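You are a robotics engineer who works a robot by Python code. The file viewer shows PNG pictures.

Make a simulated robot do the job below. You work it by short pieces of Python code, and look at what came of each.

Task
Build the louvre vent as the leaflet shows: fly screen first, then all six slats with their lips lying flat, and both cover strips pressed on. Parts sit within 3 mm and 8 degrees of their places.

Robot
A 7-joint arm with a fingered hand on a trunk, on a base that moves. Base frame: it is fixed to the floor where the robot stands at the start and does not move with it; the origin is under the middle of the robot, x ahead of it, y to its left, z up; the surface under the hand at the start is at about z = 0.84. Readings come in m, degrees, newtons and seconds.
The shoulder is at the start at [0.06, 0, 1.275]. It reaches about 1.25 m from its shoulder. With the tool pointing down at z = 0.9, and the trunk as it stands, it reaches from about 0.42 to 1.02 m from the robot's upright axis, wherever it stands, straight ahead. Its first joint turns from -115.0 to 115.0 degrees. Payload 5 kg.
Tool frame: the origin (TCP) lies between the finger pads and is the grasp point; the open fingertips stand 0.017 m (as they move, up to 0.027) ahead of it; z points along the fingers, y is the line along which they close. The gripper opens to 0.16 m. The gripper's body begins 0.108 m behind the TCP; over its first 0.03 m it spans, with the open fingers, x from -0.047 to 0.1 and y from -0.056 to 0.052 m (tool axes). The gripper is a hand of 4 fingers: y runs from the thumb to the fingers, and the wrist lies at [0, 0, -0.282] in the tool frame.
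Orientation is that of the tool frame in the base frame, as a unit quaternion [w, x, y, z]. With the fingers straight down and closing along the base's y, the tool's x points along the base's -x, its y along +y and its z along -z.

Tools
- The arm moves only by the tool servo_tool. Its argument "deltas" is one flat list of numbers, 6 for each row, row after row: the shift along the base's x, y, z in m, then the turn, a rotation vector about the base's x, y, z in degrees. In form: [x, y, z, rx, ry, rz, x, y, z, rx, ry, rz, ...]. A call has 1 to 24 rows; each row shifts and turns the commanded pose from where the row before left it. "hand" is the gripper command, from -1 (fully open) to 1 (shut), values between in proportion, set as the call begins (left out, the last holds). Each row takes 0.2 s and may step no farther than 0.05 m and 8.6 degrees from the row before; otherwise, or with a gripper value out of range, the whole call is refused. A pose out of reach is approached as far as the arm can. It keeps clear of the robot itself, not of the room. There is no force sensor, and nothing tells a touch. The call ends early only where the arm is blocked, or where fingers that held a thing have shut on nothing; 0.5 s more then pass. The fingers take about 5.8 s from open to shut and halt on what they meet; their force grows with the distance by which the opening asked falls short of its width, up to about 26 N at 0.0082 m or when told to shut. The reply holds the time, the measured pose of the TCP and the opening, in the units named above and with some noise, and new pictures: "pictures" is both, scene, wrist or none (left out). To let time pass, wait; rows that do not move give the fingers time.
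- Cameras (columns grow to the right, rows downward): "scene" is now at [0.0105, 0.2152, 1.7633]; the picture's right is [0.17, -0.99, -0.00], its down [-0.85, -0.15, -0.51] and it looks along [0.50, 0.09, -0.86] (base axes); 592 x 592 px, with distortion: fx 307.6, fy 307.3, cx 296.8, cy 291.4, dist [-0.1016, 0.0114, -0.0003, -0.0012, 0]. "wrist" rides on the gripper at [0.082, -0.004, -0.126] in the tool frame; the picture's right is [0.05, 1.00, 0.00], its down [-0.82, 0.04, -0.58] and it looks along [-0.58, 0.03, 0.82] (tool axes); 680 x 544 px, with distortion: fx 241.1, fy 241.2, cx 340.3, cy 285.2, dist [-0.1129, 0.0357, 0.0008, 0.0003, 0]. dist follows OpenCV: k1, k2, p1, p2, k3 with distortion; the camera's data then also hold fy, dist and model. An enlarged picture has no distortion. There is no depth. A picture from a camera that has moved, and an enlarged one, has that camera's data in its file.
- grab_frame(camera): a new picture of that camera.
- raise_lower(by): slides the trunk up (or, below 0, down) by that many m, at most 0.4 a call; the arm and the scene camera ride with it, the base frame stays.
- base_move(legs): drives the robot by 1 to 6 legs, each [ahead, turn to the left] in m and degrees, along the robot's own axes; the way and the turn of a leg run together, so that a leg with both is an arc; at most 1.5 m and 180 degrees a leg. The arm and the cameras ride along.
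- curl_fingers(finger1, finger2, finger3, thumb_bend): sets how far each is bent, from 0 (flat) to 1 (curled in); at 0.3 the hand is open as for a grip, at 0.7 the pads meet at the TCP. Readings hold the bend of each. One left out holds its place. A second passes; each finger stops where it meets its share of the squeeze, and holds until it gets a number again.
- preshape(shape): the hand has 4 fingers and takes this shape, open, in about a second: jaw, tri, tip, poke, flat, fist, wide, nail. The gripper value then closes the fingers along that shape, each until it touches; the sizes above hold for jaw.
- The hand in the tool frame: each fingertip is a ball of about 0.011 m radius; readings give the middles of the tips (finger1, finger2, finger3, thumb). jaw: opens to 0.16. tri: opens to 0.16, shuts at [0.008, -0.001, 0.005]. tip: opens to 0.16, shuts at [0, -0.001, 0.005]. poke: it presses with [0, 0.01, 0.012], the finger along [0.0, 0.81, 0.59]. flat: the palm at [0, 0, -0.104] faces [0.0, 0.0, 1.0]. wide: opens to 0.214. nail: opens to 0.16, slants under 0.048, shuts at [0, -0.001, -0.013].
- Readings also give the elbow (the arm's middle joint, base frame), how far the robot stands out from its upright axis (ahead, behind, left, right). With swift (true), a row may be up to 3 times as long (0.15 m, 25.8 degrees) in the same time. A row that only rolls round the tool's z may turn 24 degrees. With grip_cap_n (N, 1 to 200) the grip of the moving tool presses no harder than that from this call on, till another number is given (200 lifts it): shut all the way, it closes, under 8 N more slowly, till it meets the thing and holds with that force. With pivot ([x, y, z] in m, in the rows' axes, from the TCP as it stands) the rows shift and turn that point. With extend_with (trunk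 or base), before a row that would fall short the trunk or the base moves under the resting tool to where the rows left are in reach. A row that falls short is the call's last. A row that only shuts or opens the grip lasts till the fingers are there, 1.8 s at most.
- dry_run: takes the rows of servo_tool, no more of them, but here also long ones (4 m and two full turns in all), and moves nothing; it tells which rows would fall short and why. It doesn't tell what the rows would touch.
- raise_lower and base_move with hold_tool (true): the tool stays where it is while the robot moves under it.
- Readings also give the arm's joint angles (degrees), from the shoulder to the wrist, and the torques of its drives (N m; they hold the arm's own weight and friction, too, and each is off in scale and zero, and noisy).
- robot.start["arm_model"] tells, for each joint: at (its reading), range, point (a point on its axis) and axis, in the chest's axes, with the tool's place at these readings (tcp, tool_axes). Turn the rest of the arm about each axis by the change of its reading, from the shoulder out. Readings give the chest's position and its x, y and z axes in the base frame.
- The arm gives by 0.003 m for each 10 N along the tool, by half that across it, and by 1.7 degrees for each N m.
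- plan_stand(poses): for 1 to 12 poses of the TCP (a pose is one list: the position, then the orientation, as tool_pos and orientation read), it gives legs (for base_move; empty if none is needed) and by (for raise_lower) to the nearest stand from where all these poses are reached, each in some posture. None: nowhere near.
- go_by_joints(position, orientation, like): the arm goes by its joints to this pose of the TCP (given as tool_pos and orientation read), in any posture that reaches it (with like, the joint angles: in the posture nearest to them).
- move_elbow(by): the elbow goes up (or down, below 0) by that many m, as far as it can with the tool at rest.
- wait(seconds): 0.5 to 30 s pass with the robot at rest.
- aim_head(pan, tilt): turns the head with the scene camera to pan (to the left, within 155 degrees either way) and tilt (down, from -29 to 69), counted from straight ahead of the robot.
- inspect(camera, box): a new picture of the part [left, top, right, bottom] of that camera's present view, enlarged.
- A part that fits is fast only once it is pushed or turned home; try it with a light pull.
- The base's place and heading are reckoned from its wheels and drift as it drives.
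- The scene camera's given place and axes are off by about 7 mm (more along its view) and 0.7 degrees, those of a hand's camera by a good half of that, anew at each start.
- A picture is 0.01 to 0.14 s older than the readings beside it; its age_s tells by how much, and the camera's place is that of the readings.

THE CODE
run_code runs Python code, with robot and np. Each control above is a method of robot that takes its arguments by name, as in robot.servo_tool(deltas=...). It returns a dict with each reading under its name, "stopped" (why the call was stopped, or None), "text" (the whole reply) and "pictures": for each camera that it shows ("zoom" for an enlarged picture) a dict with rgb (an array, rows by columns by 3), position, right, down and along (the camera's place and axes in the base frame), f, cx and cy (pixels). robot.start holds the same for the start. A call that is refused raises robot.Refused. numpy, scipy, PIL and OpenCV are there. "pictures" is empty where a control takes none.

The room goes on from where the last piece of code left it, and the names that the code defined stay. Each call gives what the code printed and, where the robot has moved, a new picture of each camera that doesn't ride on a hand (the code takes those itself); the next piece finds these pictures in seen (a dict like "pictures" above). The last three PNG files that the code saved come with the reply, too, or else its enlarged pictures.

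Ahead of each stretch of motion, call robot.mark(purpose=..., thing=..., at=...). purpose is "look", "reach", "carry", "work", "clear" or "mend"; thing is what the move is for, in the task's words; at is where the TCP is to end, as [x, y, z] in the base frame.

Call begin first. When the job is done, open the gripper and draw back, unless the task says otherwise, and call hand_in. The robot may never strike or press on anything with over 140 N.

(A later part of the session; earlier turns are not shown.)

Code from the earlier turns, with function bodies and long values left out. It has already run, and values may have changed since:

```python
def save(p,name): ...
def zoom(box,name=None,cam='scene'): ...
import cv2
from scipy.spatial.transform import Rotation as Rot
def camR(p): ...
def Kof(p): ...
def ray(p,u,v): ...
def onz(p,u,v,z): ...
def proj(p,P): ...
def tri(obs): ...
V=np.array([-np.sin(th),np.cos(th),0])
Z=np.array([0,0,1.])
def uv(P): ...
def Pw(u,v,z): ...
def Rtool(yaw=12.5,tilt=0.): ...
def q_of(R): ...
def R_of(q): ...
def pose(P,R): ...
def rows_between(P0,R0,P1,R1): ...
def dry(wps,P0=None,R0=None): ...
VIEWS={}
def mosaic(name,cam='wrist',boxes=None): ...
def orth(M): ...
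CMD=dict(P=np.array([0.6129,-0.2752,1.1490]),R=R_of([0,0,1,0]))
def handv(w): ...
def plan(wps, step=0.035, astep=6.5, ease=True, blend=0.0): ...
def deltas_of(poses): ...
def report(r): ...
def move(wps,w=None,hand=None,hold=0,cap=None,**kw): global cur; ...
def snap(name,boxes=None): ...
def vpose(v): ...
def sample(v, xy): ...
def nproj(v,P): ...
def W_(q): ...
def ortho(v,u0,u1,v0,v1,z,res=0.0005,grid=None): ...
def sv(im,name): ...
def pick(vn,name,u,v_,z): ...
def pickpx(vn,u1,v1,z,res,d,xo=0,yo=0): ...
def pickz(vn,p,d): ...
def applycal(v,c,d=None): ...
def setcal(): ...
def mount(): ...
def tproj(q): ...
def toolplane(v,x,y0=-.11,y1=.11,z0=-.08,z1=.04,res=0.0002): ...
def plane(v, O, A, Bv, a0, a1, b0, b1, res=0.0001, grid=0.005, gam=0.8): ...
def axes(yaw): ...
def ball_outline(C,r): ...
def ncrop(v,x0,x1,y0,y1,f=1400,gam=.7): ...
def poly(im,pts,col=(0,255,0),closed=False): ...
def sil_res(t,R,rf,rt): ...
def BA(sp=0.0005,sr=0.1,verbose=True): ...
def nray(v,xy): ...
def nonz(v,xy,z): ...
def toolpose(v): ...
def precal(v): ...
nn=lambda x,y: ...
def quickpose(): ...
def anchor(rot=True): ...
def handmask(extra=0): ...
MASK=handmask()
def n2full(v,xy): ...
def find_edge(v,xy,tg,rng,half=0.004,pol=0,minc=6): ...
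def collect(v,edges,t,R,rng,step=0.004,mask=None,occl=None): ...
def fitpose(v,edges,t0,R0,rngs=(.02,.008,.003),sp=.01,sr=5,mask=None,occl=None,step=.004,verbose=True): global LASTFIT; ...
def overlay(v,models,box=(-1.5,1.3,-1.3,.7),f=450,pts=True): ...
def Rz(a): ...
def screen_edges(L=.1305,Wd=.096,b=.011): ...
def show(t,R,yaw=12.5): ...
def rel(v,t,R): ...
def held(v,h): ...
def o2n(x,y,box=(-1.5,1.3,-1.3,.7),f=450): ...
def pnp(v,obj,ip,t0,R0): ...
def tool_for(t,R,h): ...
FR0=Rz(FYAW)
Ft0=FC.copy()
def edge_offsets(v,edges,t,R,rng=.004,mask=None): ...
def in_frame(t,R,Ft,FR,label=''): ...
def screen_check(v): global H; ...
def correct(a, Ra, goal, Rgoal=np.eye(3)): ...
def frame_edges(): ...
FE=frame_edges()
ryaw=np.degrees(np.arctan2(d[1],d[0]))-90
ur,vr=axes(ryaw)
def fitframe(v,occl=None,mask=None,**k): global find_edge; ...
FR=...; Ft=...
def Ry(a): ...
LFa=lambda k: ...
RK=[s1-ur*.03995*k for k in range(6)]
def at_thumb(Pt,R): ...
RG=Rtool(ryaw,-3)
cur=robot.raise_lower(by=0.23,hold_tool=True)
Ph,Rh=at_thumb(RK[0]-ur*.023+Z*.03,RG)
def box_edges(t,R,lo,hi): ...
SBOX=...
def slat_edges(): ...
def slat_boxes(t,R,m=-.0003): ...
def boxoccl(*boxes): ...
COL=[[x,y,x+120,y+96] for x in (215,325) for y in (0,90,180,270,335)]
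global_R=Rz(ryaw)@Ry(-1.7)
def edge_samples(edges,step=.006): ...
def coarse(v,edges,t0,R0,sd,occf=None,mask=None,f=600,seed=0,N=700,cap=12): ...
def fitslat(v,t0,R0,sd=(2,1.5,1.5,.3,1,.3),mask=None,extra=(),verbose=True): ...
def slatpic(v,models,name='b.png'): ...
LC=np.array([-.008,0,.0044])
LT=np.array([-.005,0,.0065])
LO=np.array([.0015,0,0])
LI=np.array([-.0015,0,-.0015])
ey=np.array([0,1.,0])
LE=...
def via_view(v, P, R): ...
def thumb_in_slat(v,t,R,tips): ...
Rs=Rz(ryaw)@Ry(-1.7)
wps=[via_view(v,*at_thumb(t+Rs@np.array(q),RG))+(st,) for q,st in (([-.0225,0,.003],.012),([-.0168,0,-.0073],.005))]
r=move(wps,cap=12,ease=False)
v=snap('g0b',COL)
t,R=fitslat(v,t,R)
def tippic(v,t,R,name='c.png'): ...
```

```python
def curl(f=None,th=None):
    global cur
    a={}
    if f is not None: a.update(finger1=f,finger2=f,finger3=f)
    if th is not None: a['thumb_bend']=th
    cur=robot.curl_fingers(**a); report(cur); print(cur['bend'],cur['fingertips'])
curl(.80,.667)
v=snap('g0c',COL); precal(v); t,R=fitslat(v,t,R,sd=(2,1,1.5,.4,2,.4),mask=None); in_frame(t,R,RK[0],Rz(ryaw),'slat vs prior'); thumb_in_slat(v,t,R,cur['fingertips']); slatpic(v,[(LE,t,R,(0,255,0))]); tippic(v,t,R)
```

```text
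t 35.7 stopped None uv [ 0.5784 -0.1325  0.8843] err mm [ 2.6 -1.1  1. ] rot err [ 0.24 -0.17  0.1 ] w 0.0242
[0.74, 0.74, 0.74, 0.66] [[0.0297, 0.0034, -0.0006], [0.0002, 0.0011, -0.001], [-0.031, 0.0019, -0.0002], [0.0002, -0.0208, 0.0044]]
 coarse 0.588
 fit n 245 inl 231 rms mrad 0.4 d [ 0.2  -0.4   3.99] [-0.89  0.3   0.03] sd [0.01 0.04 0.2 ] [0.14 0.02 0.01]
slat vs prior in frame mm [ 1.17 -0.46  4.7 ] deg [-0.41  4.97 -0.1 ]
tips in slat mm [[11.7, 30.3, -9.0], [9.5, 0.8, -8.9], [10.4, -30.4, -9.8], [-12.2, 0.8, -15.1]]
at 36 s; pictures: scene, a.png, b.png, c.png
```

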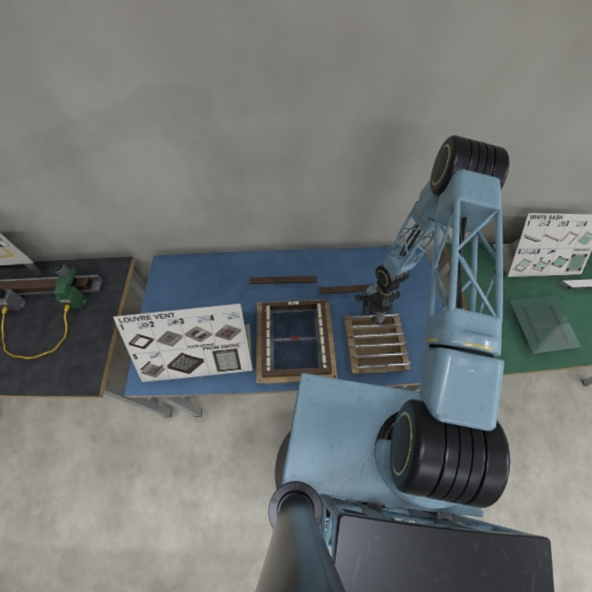

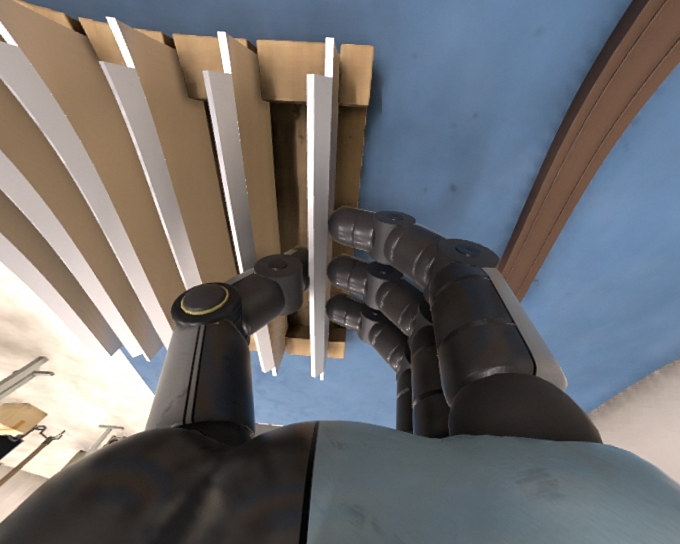

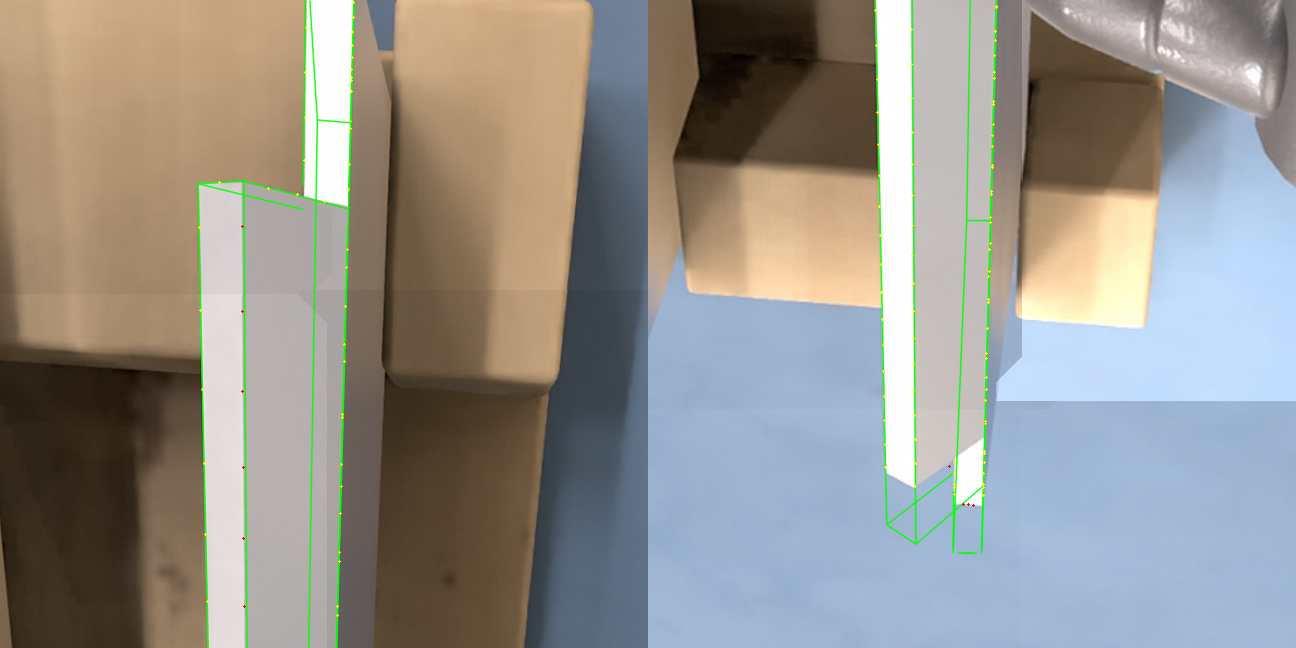

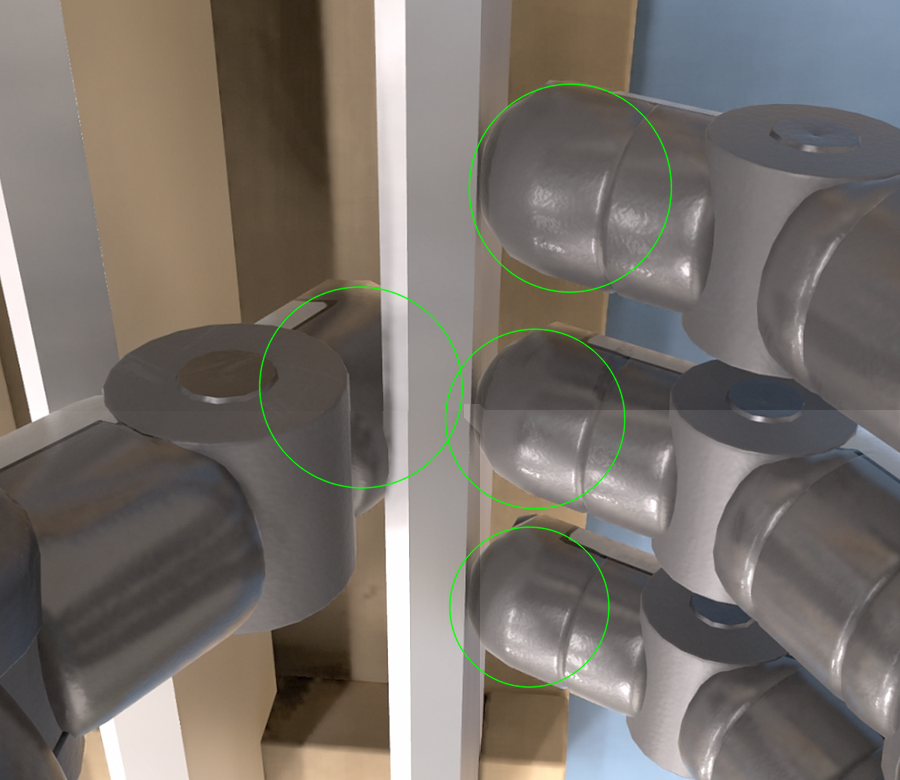

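```python
LE0=LE
ends=[e for e in LE0 if abs(e[0][1]-e[1][1])<1e-9 and min(e[0][2],e[1][2])>-.001]
LE=LE0+ends*3
def fitslat(v,t0,R0,sd=(2,1.5,1.5,.3,1,.3),mask=None,extra=(),verbose=True):
    occf=lambda t,R:boxoccl(*slat_boxes(t,R),(t,R,(-.0025,-.108,-.002),(.0025,.108,-.001)),*extra)
    t,R,sc=max((coarse(v,LE,t0,R0,sd,occf,mask,seed=s) for s in range(3)),key=lambda b:b[2])
    if verbose: print(' coarse',round(float(sc),3))
    return fitpose(v,LE,t,R,rngs=(.005,.003,.002),sp=.0005,sr=.5,mask=mask,occl=occf(t,R),step=.004,verbose=verbose)
t,R=fitslat(v,RK[0],Rz(ryaw),sd=(2,1,1.5,.4,2,.4)); in_frame(t,R,RK[0],Rz(ryaw),'slat vs prior'); thumb_in_slat(v,t,R,cur['fingertips']); H=rel(v,t,R)
def pitch(h): return np.degrees(np.arctan2(-h[1][1,2],-h[1][2,2]))
print(H[0],pitch(H))
robot.mark(purpose='carry',thing='slat',at=[float(x) for x in Ft0+FR0@[LFa(0)-.005,0,.015]])
r=move([(CMD['P']+Z*.03,CMD['R'],.01),(CMD['P']+Z*.07+ur*.003,CMD['R'],.02)])
print(cur['fingertips'])
v=snap('g0d',COL); precal(v)
t,R=held(v,H); t,R=fitslat(v,t,R@Ry(-4),sd=(2,1,1.5,.5,4,.5)); thumb_in_slat(v,t,R,cur['fingertips']); slatpic(v,[(LE,t,R,(0,255,0))]); tippic(v,t,R); h=rel(v,t,R); print(h[0],pitch(h)); show(t,R,ryaw)
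```

```text
coarse 0.579
 fit n 267 inl 245 rms mrad 0.46 d [-0.02 -0.03  0.1 ] [-0.02 -0.24 -0.01] sd [0.01 0.02 0.05] [0.03 0.02 0.01]
slat vs prior in frame mm [0.79 0.13 0.26] deg [ 0.02 -0.13 -0.12]
tips in slat mm [[11.3, 29.7, -5.8], [9.1, 0.2, -5.2], [9.9, -31.0, -6.1], [-13.1, 0.1, -9.5]]
[ 0.0001 -0.0082 -0.0058] 3.006003610726883
t 37.6 stopped None uv [ 0.5779 -0.1309  0.9544] err mm [-1.   0.5  1.1] rot err [-0.08 -0.14  0.1 ] w 0.0238
[[0.0306, -0.0028, -0.0036], [0.0, -0.0023, -0.0039], [-0.0302, -0.0021, -0.0038], [0.0004, -0.0237, 0.0061]]
 coarse 0.549
 fit n 271 inl 248 rms mrad 0.55 d [ 0.04 -0.05  0.1 ] [ 0.04 -0.07  0.01] sd [0.01 0.02 0.04] [0.03 0.02 0.01]
tips in slat mm [[9.8, 30.6, -5.8], [10.4, 0.0, -5.4], [10.6, -30.2, -5.3], [-11.8, 0.3, -13.5]]
[-0.     -0.0131 -0.0084] 4.8380956412602965
  uv [ 565.78 -131.27  963.05] rot [ 0.35 -2.04  0.01]
at 38 s; pictures: scene, a.png, b.png, c.png
```

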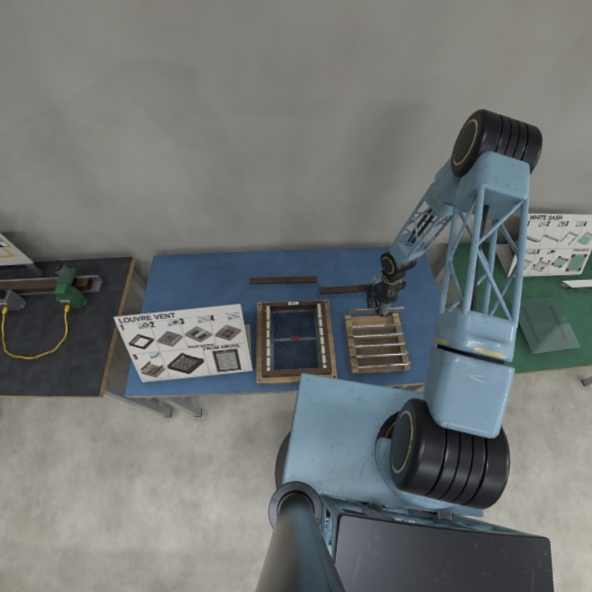

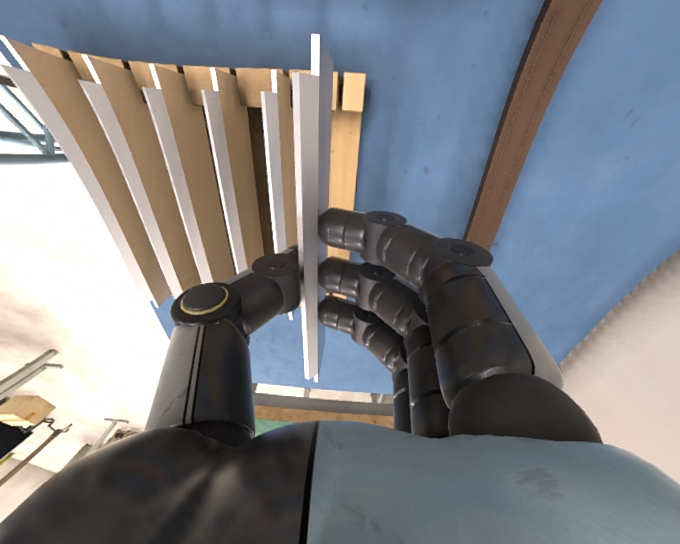

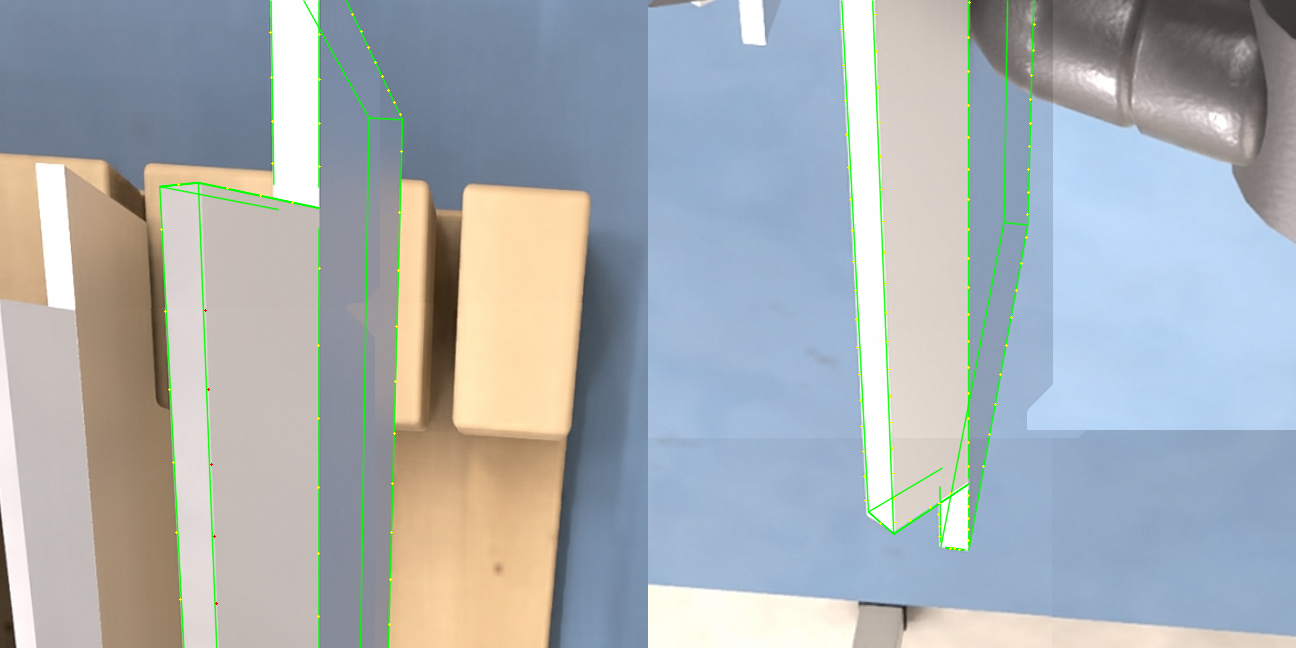

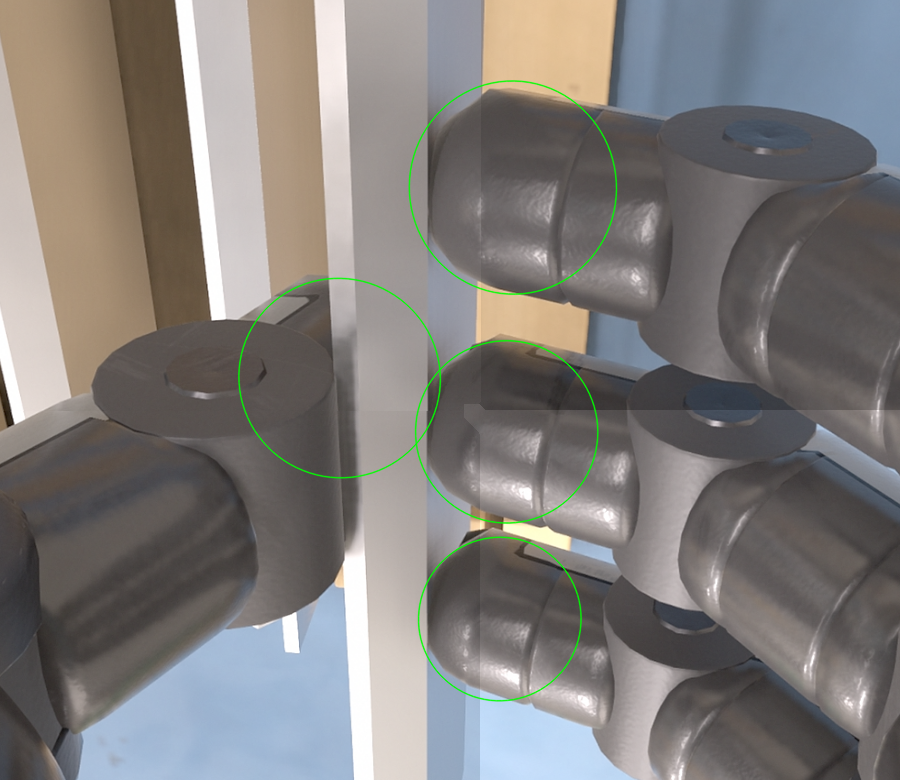

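```python
H=h
dS=np.array([1,0,-1])/2**.5; nS=np.array([1,0,1])/2**.5
def slat_goal(k,e,off=.002,delta=0.):
    # pose in the frame: middle of the bottom edge at depth e along slot k, off above the slot's lower face
    R=Ry(-45+delta); return np.array([LFa(k),0,0])+dS*e+nS*off+R@[0,0,.045],R
def inW(a,R): return Ft0+FR0@a,FR0@R
def slat_report(k,a,Ra):
    out=[]
    for s in (1,-1):
        p=a+Ra@[0,s*.1069,-.045]-np.array([LFa(k),0,0]); out.append('%s e %.1f off %.2f b %.2f'%('L' if s>0 else 'R',p@dS*1000,p@nS*1000,p[1]*1000))
    z=Ra[:,2]; print(' | '.join(out),'| angle %.2f'%np.degrees(np.arctan2(z[2],-z[0])))
wps=[tool_for(*inW(*slat_goal(0,-.035)),H),tool_for(*inW(*slat_goal(0,-.010,.003)),H)+(.015,)]
print(dry([w[:2] for w in wps],CMD['P'],CMD['R']))
r=move(wps,step=.035,astep=5,blend=.6); print(cur['fingertips'],cur['joint angles'])
INS=COL+[[x,y,x+130,y+104] for x in (90,440) for y in (0,98)]+[[550,60,680,164],[90,335,220,439]]
v=snap('i0',INS); precal(v)
def slat_check(v,k,sd=(1,.7,1,.3,1.5,.3)):
    global H,Ft,FR
    t,R=fitslat(v,*held(v,H),sd=sd); H=rel(v,t,R); print('H',H[0],pitch(H)); thumb_in_slat(v,t,R,v['read']['fingertips'])
    Ft,FR=fitframe(v,occl=boxoccl(*slat_boxes(t,R,.001)),mask=MASK)
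    a,Ra=in_frame(t,R,Ft,FR); slat_report(k,a,Ra); inspic(v,k,t,R)
    P,Rt=toolpose(v); print('thumb in frame',np.round(FR.T@(P+Rt@np.array(v['read']['fingertips'][3])-Ft)*1000,1))
    return a,Ra
def inspic(v,k,t,R,name='b.png'):
    ims=[]
    for y,hw,f in ((.1,.3,1083),(-.1,.15,2166)):
        c=nproj(v,Ft+FR@np.array([LFa(k),y,.005])); ims.append(overlay(v,[(LE0,t,R,(0,255,0)),(FE,Ft,FR,(255,0,255))],box=(c[0]-hw,c[0]+hw,c[1]-hw,c[1]+hw),f=f,pts=False)[:648,:648])
    sv(np.hstack(ims),name)
a,Ra=slat_check(v,0,sd=(2,1,1.5,.4,3,.4))
```

```text
every row is in reach
fingertips at the last pose, as now bent (base frame): [[0.478, 0.328, 0.933], [0.484, 0.298, 0.933], [0.491, 0.269, 0.933], [0.475, 0.296, 0.912]]
t 40.5 stopped None uv [0.541  0.1872 0.9316] err mm [-0.3 -0.3  1.2] rot err [-0.4   0.05 -0.  ] w 0.0234
[[0.0298, -0.0029, -0.0047], [0.0001, -0.003, -0.0061], [-0.0301, -0.0024, -0.0053], [-0.0002, -0.0242, 0.0042]] [-53.7, 75.5, -6.1, 126.8, 23.9, -56.1, 21.3]
 coarse 0.559
 fit n 264 inl 241 rms mrad 0.43 d [-0.02 -0.    0.05] [ 0.01 -0.05  0.01] sd [0.01 0.02 0.04] [0.02 0.03 0.01]
H [-0.     -0.014  -0.0094] 4.978054661115789
tips in slat mm [[10.6, 29.8, -5.8], [10.7, 0.1, -4.2], [11.3, -30.1, -4.9], [-11.3, -0.3, -12.6]]
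 fit n 120 inl 110 rms mrad 0.31 d [-0.05 -0.01 -0.  ] [ 0.   -0.04 -0.  ] sd [0.03 0.01 0.03] [0.03 0.03 0.01]
 frame vs prior in frame mm [ 0.6   0.18 -0.43] deg [-0.26 -0.44 -0.2 ]
 in frame mm [25.22 -1.32 42.8 ] deg [ -0.13 -44.77   0.1 ]
L e -13.2 off 1.69 b 105.52 | R e -13.5 off 2.22 b -108.28 | angle 45.23
thumb in frame [26.1 -1.7 25.8]
at 41 s; pictures: scene, a.png, b.png
```

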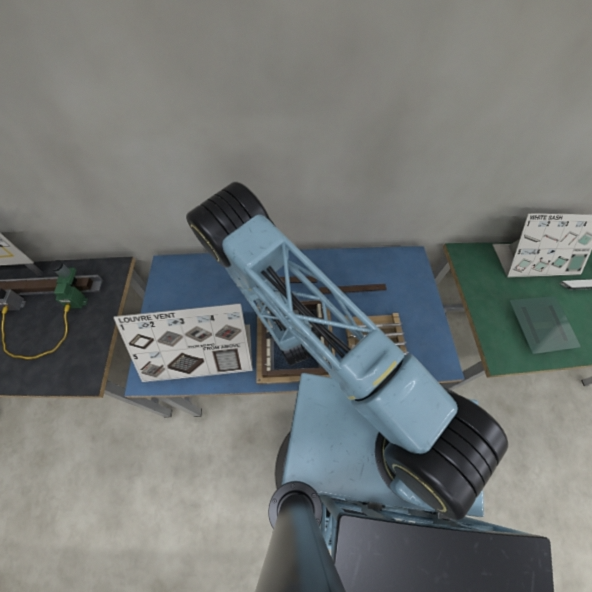

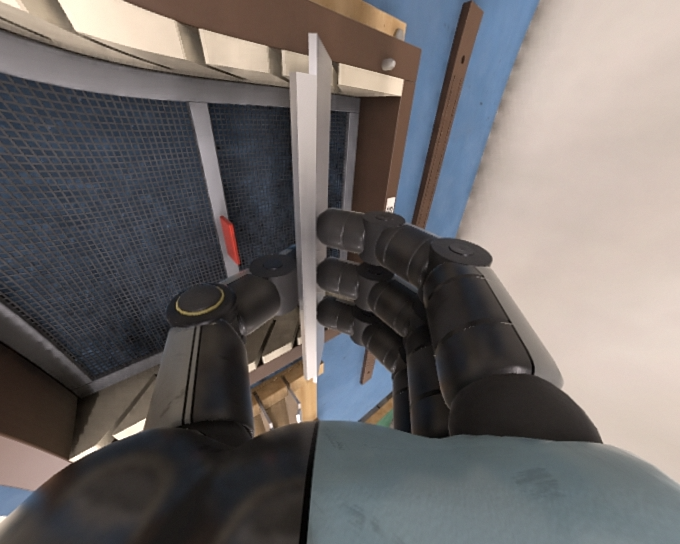

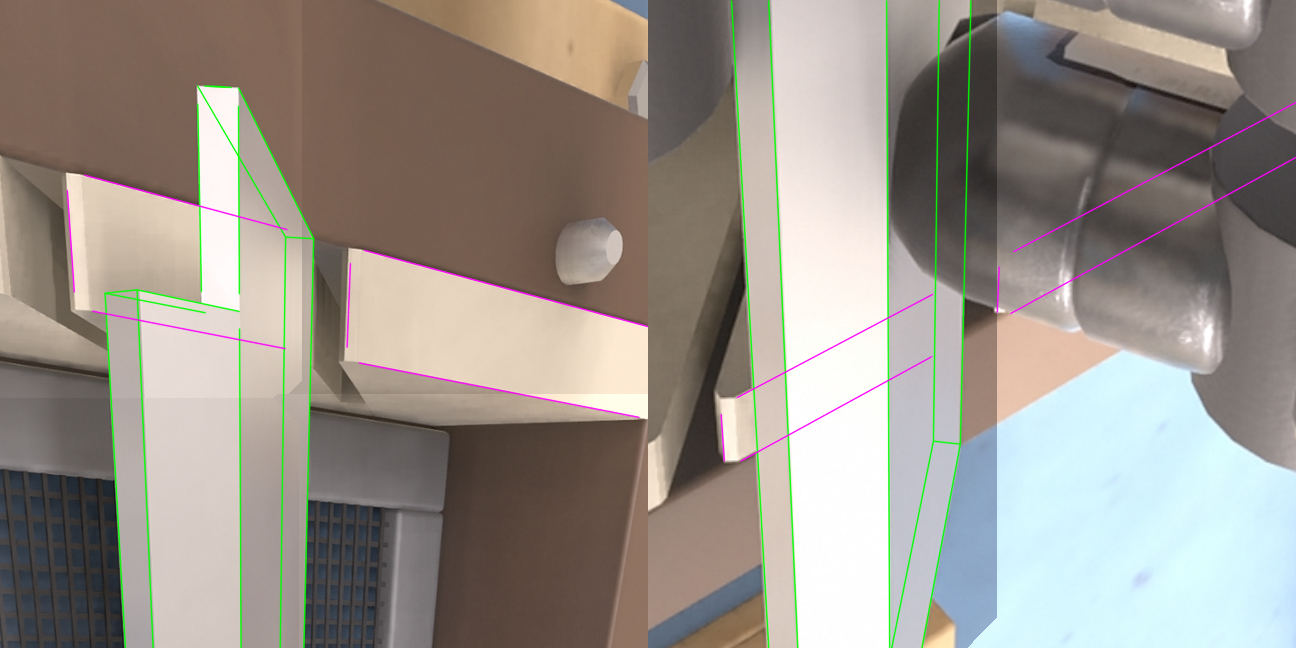

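```python
F12=fitframe(VIEWS['w12'],mask=handmask(15)); 
im=plane(VIEWS['w12'],F12[0]-F12[1][:,1]*.098,F12[1][:,0],F12[1][:,2],-.05,.01,-.02,.005,.00005,.005)
g=lambda a,b:((a+.05)/.00005,(.005-b)/.00005)
for k in (2,3):
    for o in (0,.0058): poly(im,[g(LFa(k)+o+.008,-.008),g(LFa(k)+o+.014,-.014)])
sv(im,'a.png')
```

```text
fit n 193 inl 188 rms mrad 0.18 d [ 0.09  0.08 -0.13] [-0.12  0.23  0.05] sd [0.02 0.01 0.02] [0.01 0.02 0.  ]
 frame vs prior in frame mm [-0.32  2.08 -0.61] deg [-0.32  0.07  0.14]
at 41 s; pictures: a.png
```

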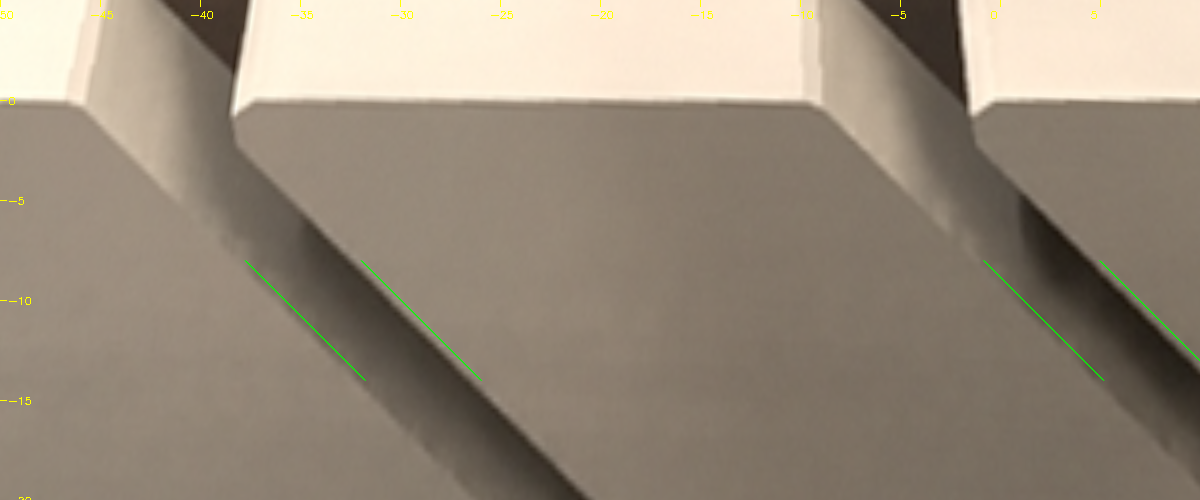

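```python
def frame_edges():
    E=[]
    for s in (1,-1):
        segs=[(.0723-.03692*k,.1322 if k==0 else .065-.03692*(k-1),-.0009) for k in range(6)]+[(-.1321,.065-.1846,0)]
        for a0,a1,z in segs:
            E+=[((a0+.002,s*.1081,0),(a1-.002,s*.1081,0),(0,-s,0)),((a0+.002,s*.098,0),(a1-.002,s*.098,0),(0,s,0))]
            E+=[((a0,s*b,z),(a0,s*(b+.0015),z),(1,0,0)) for b in np.arange(.0992,.106,.0015)]
        E+=[((.1322,s*b,0),(.1322,s*(b+.0015),0),(-1,0,0)) for b in np.arange(.0992,.106,.0015)]
    return E
FE=frame_edges(); FES=[e for e in FE if not (abs(e[0][1])==.098 and abs(e[1][1])==.098)]
a,Ra=slat_check(v,0)
wps=[correct(a,Ra,*slat_goal(0,-.004,.0019))+(.005,),correct(a,Ra,*slat_goal(0,.003,.0017))+(.004,)]
r=move(wps,ease=False)
v=snap('i0b',INS); precal(v); a,Ra=slat_check(v,0)
```

```text
coarse 0.559
 fit n 264 inl 241 rms mrad 0.43 d [-0.01  0.    0.08] [-0.01 -0.05  0.02] sd [0.01 0.02 0.04] [0.02 0.03 0.01]
H [-0.     -0.014  -0.0094] 4.978105091721801
tips in slat mm [[10.6, 29.8, -5.8], [10.7, 0.1, -4.2], [11.3, -30.1, -4.9], [-11.3, -0.3, -12.6]]
 fit n 122 inl 115 rms mrad 0.35 d [ 0.15  0.08 -0.17] [-0.09 -0.05 -0.01] sd [0.06 0.02 0.04] [0.03 0.02 0.01]
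 frame vs prior in frame mm [ 1.06  0.05 -0.03] deg [-0.08 -0.01 -0.12]
 in frame mm [24.44 -1.1  42.59] deg [ -0.33 -45.2    0.09]
L e -13.3 off 1.21 b 105.60 | R e -14.3 off 1.98 b -108.20 | angle 44.80
thumb in frame [25.4 -1.5 25.6]
t 41.7 stopped None uv [0.5525 0.1877 0.9199] err mm [-0.9 -1.   1.3] rot err [-0.08 -0.15 -0.15] w 0.0234
 coarse 0.569
 fit n 262 inl 241 rms mrad 0.44 d [ 0.02 -0.02  0.16] [ 0.02 -0.02  0.03] sd [0.01 0.02 0.04] [0.03 0.02 0.01]
H [-0.     -0.014  -0.0094] 4.979058034158501
tips in slat mm [[10.6, 29.8, -5.8], [10.7, 0.1, -4.3], [11.2, -30.1, -4.9], [-11.4, -0.3, -12.7]]
 fit n 119 inl 113 rms mrad 0.31 d [ 0.08  0.09 -0.18] [-0.07 -0.06 -0.03] sd [0.04 0.02 0.07] [0.03 0.04 0.01]
 frame vs prior in frame mm [ 1.58 -0.05 -0.15] deg [-0.06 -0.01 -0.15]
 in frame mm [37.22  0.44 30.44] deg [  0.21 -45.14  -0.11]
L e 3.6 off 2.32 b 107.46 | R e 4.1 off 1.67 b -106.34 | angle 44.86
thumb in frame [38.2  0.2 13.4]
at 42 s; pictures: scene, a.png, b.png
```

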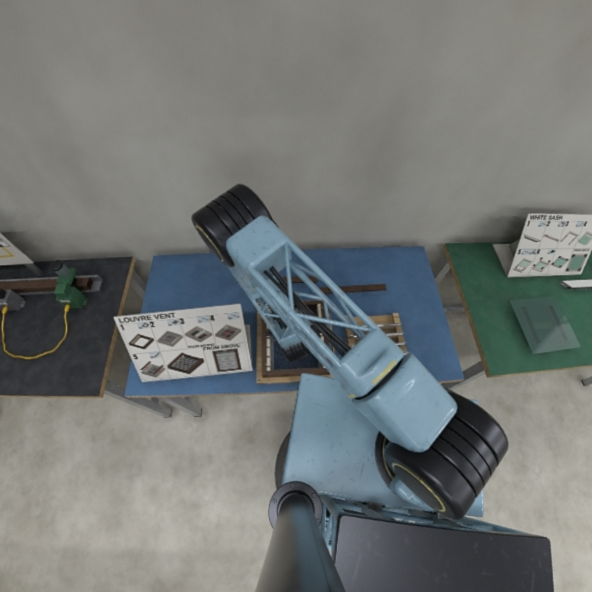

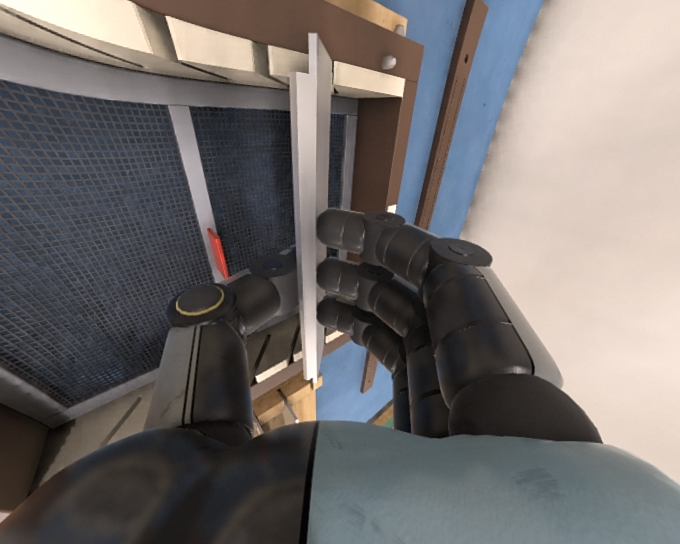

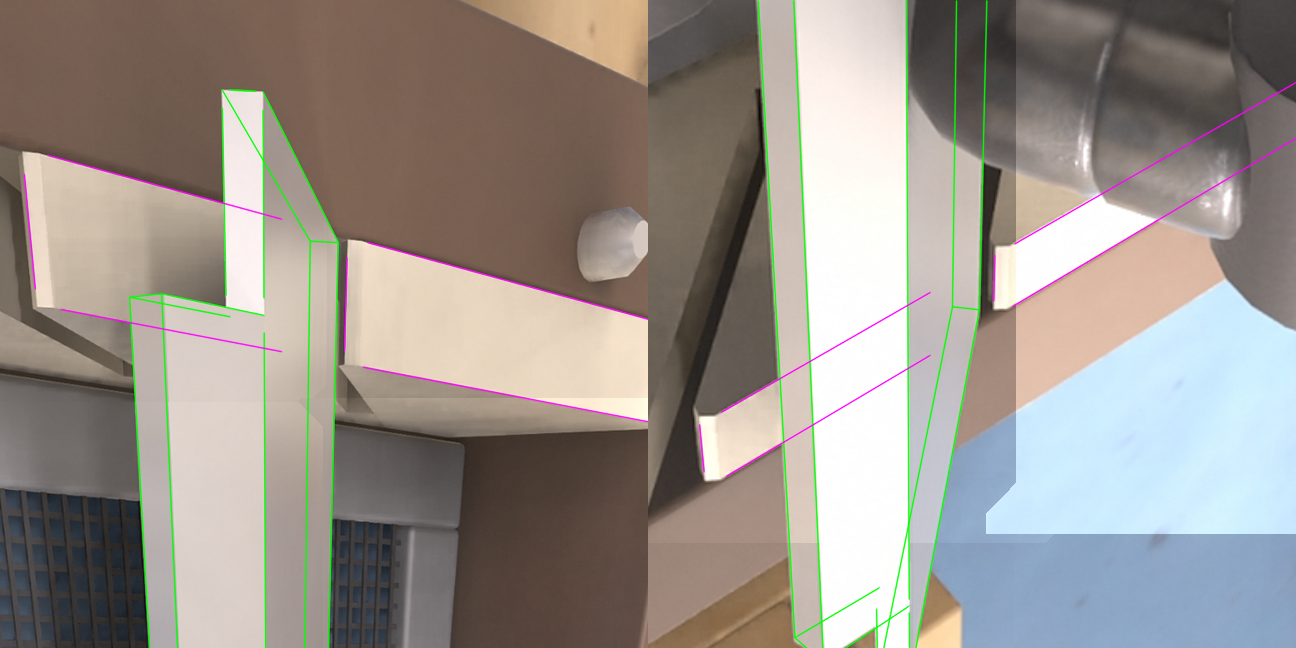

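```python
wps=[correct(a,Ra,*slat_goal(0,.012,.0018))+(.004,),correct(a,Ra,*slat_goal(0,.038,.0018))+(.007,)]
r=move(wps,ease=False); print(cur['fingertips'],cur['joint torques'])
v=snap('i0c',INS); precal(v); a,Ra=slat_check(v,0)
```

```text
t 43.3 stopped None uv [0.5769 0.1874 0.8961] err mm [-0.6 -1.1  1.8] rot err [-0.02  0.27 -0.  ] w 0.0234
[[0.0298, -0.0029, -0.0047], [0.0001, -0.003, -0.0061], [-0.0301, -0.0024, -0.0053], [-0.0002, -0.0242, 0.0042]] [-0.39, -41.49, -3.43, 1.85, 0.32, -1.32, -0.29]
 coarse 0.573
 fit n 260 inl 236 rms mrad 0.45 d [-0.    0.    0.05] [ 0.   -0.1   0.02] sd [0.01 0.02 0.05] [0.03 0.02 0.01]
H [-0.     -0.0139 -0.0095] 5.012830427072538
tips in slat mm [[10.5, 29.8, -5.9], [10.6, 0.1, -4.3], [11.1, -30.1, -5.0], [-11.4, -0.3, -12.7]]
 fit n 130 inl 129 rms mrad 0.36 d [ 0.02  0.12 -0.1 ] [-0.05 -0.02 -0.04] sd [0.04 0.02 0.06] [0.02 0.03 0.01]
 frame vs prior in frame mm [ 1.75  0.6  -0.67] deg [-0.08  0.01 -0.13]
 in frame mm [60.91  0.37  6.34] deg [  0.13 -44.74   0.01]
L e 37.4 off 1.46 b 107.36 | R e 37.8 off 1.30 b -106.43 | angle 45.26
thumb in frame [ 61.7   0.1 -10.7]
at 43 s; pictures: scene, a.png, b.png
```

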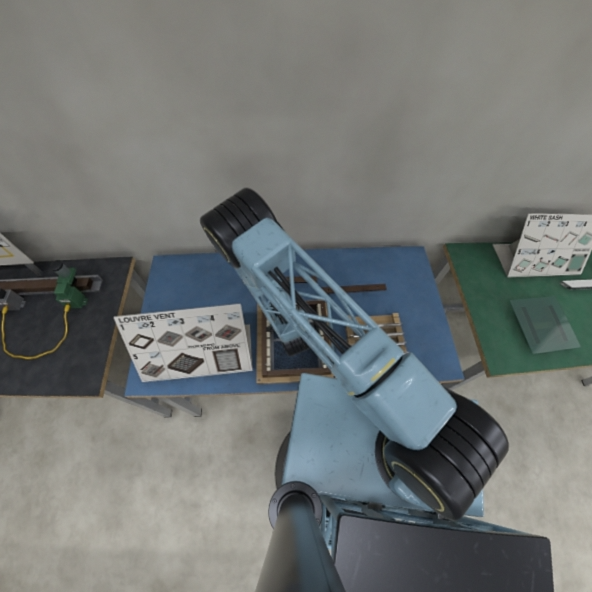

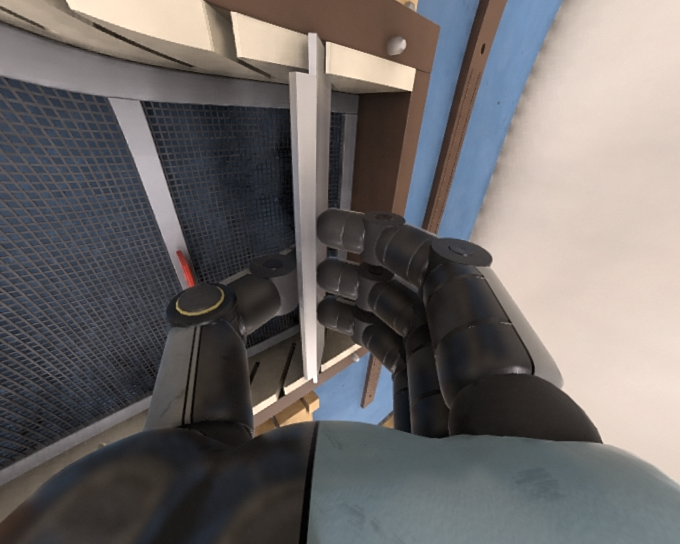

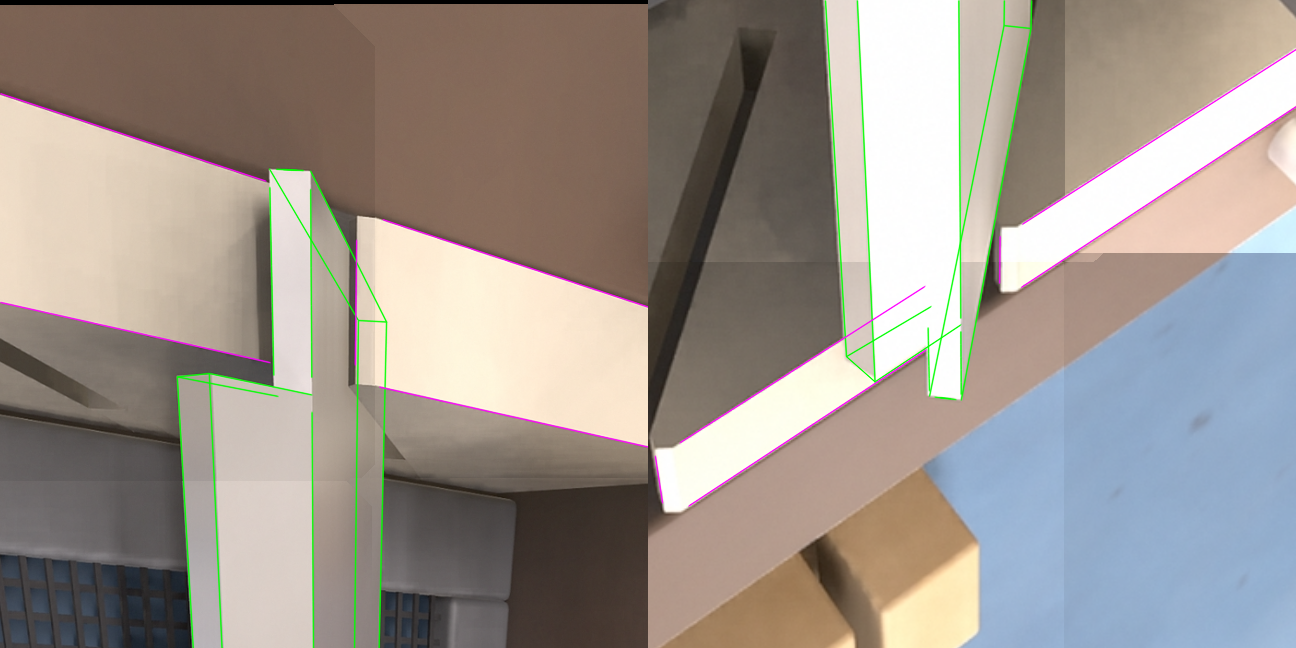

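```python
robot.mark(purpose='clear',thing='slat',at=[float(x) for x in CMD['P']+FR0@[-.03,0,.03]])
curl(.65,.635)
v=snap('i0d',INS); precal(v)
def slat_free(v,k,e0,sde=5,pic=True):
    global Ft,FR
    t,R=inW(*slat_goal(k,e0,.0014))
    Ft,FR=fitframe(v,occl=boxoccl(*slat_boxes(t,R,.002)),mask=handmask(12),verbose=False)
    a,Ra=slat_goal(k,e0,.0014)
    t,R=fitslat(v,Ft+FR@a,FR@Ra,sd=(.7,.8,sde,.3,1,.2),extra=[(Ft,FR,(-.15,.098,-.05),(.15,.13,-.008)),(Ft,FR,(-.15,-.13,-.05),(.15,-.098,-.008))])
    a,Ra=in_frame(t,R,Ft,FR); slat_report(k,a,Ra); thumb_in_slat(v,t,R,v['read']['fingertips'])
    P,Rt=toolpose(v); print('thumb in frame',np.round(FR.T@(P+Rt@np.array(v['read']['fingertips'][3])-Ft)*1000,1))
    if pic: inspic(v,k,t,R)
    return a,Ra
a,Ra=slat_free(v,0,.042)
```

```text
t 44.5 stopped None uv [0.5767 0.1876 0.8958] err mm [-0.9 -0.8  1.5] rot err [ 0.15  0.23 -0.01] w 0.0401
[0.67, 0.67, 0.67, 0.63] [[0.0307, 0.018, 0.0047], [0.0003, 0.0174, 0.0044], [-0.0299, 0.0185, 0.0037], [0.0002, -0.0279, 0.0057]]
 frame vs prior in frame mm [ 1.43  0.82 -0.5 ] deg [-0.09 -0.01 -0.14]
 coarse 0.585
 fit n 259 inl 244 rms mrad 0.4 d [-0.02 -0.03  0.07] [ 0.05 -0.05 -0.  ] sd [0.01 0.02 0.05] [0.03 0.02 0.01]
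 in frame mm [71.2   0.34 -2.74] deg [  0.13 -43.22   0.08]
L e 51.0 off 1.01 b 107.36 | R e 51.6 off 1.08 b -106.44 | angle 46.78
tips in slat mm [[29.5, 30.6, -2.9], [28.9, 0.2, -2.4], [30.0, -30.0, -1.6], [-16.4, 0.2, -0.9]]
thumb in frame [ 59.9   0.5 -14.7]
at 44 s; pictures: scene, a.png, b.png
```

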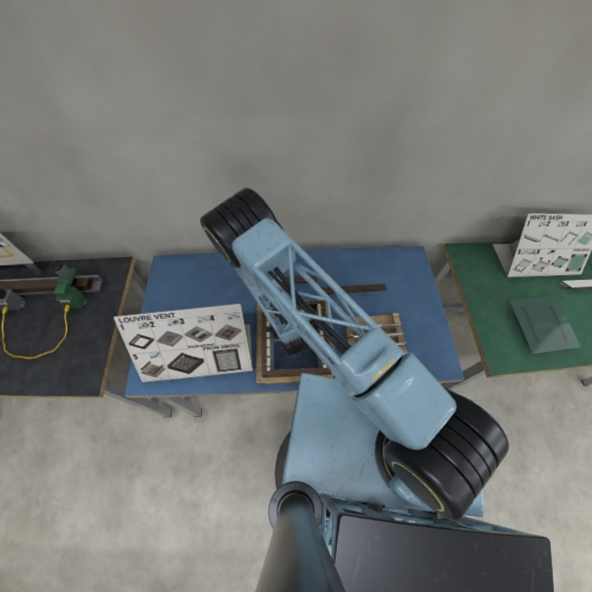

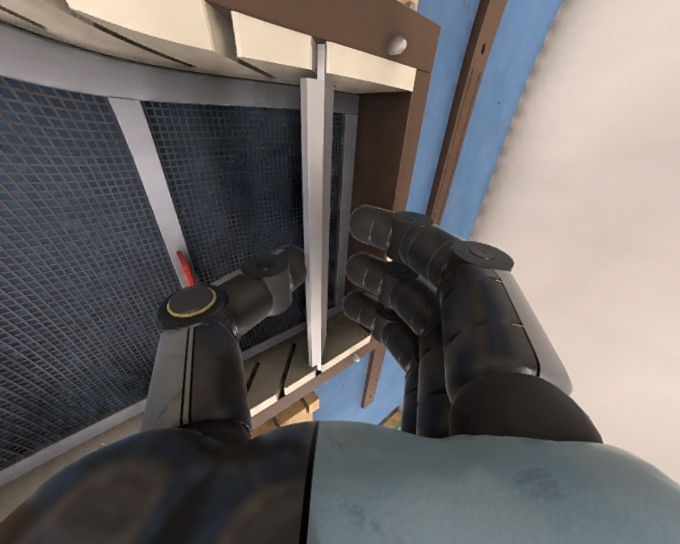

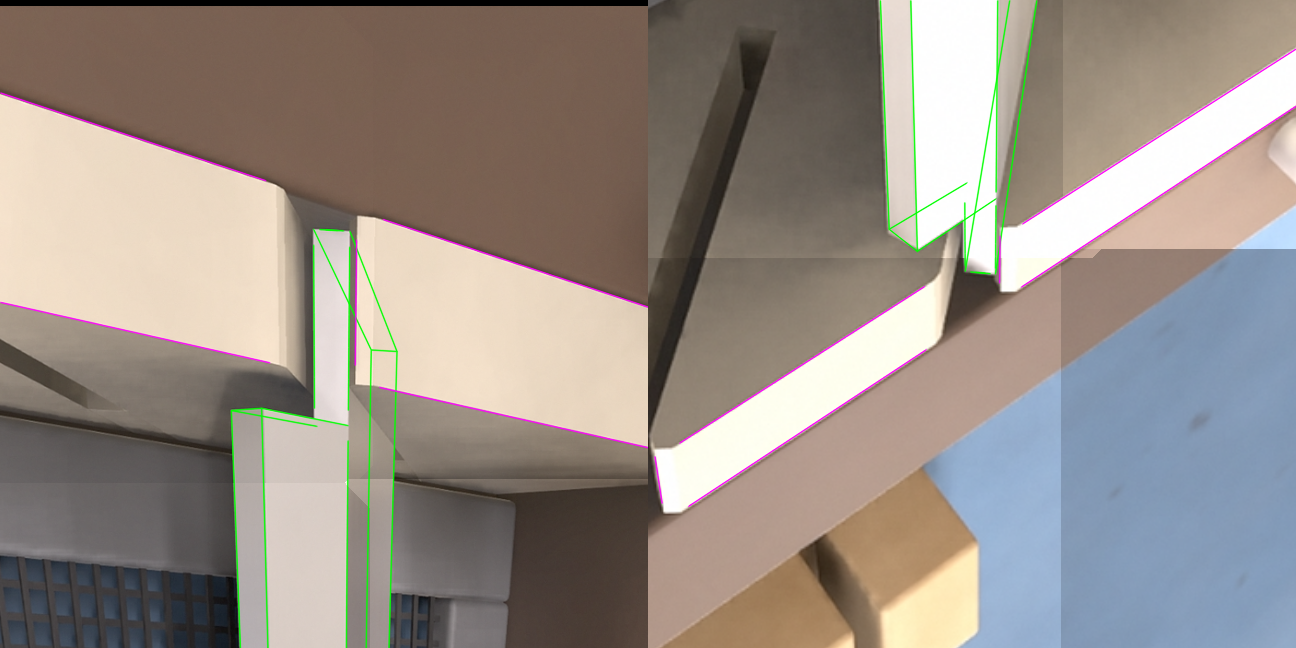

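```python
THUMB=np.array([0,-.0278,.0045])
OFFS=-ur*.002+V*.001-Z*.001   # seen offset between commands and the rack
def leave_to(k,offs,steps):
    P0,R0=CMD['P'].copy(),CMD['R'].copy()
    Ph,Rh=at_thumb(RK[k]+OFFS-ur*.023+Z*.03,RG)
    wps=[(P0+FR0@np.array(o),R0,s) for o,s in zip(offs,steps)]
    return wps,[(Ph+V*.06+Z*.012,RG),(Ph,Rh)]
w1_,w2_=leave_to(1,[(-.012,-.012,0),(-.03,-.03,.045)],(.007,.02))
print(dry([w[:2] for w in w1_+w2_],CMD['P'],CMD['R']))
r=move(w1_,ease=False)
v=snap('i0e',INS); precal(v); a,Ra=slat_free(v,0,.051,2)
```

```text
every row is in reach
fingertips at the last pose, as now bent (base frame): [[0.558, 0.019, 0.918], [0.565, -0.01, 0.919], [0.572, -0.039, 0.919], [0.52, -0.02, 0.92]]
t 46.3 stopped None uv [0.5473 0.157  0.9395] err mm [-0.4 -1.3  0.2] rot err [ 0.15  0.23 -0.01] w 0.0417
 frame vs prior in frame mm [2.16 1.31 0.78] deg [-0.21 -0.04 -0.18]
 coarse 0.586
 fit n 241 inl 229 rms mrad 0.45 d [-0.04  0.1  -0.13] [-0.13 -0.01  0.05] sd [0.03 0.11 0.17] [0.17 0.03 0.03]
 in frame mm [70.75  0.53 -4.2 ] deg [ -0.13 -44.73   0.01]
L e 52.2 off 0.78 b 107.35 | R e 51.8 off 1.00 b -106.45 | angle 45.27
tips in slat mm [[42.9, -1.4, 47.1], [44.7, -32.0, 47.1], [44.3, -61.7, 47.6], [-4.1, -32.2, 53.1]]
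thumb in frame [ 30.5 -31.6  30.7]
at 46 s; pictures: scene, a.png, b.png
```

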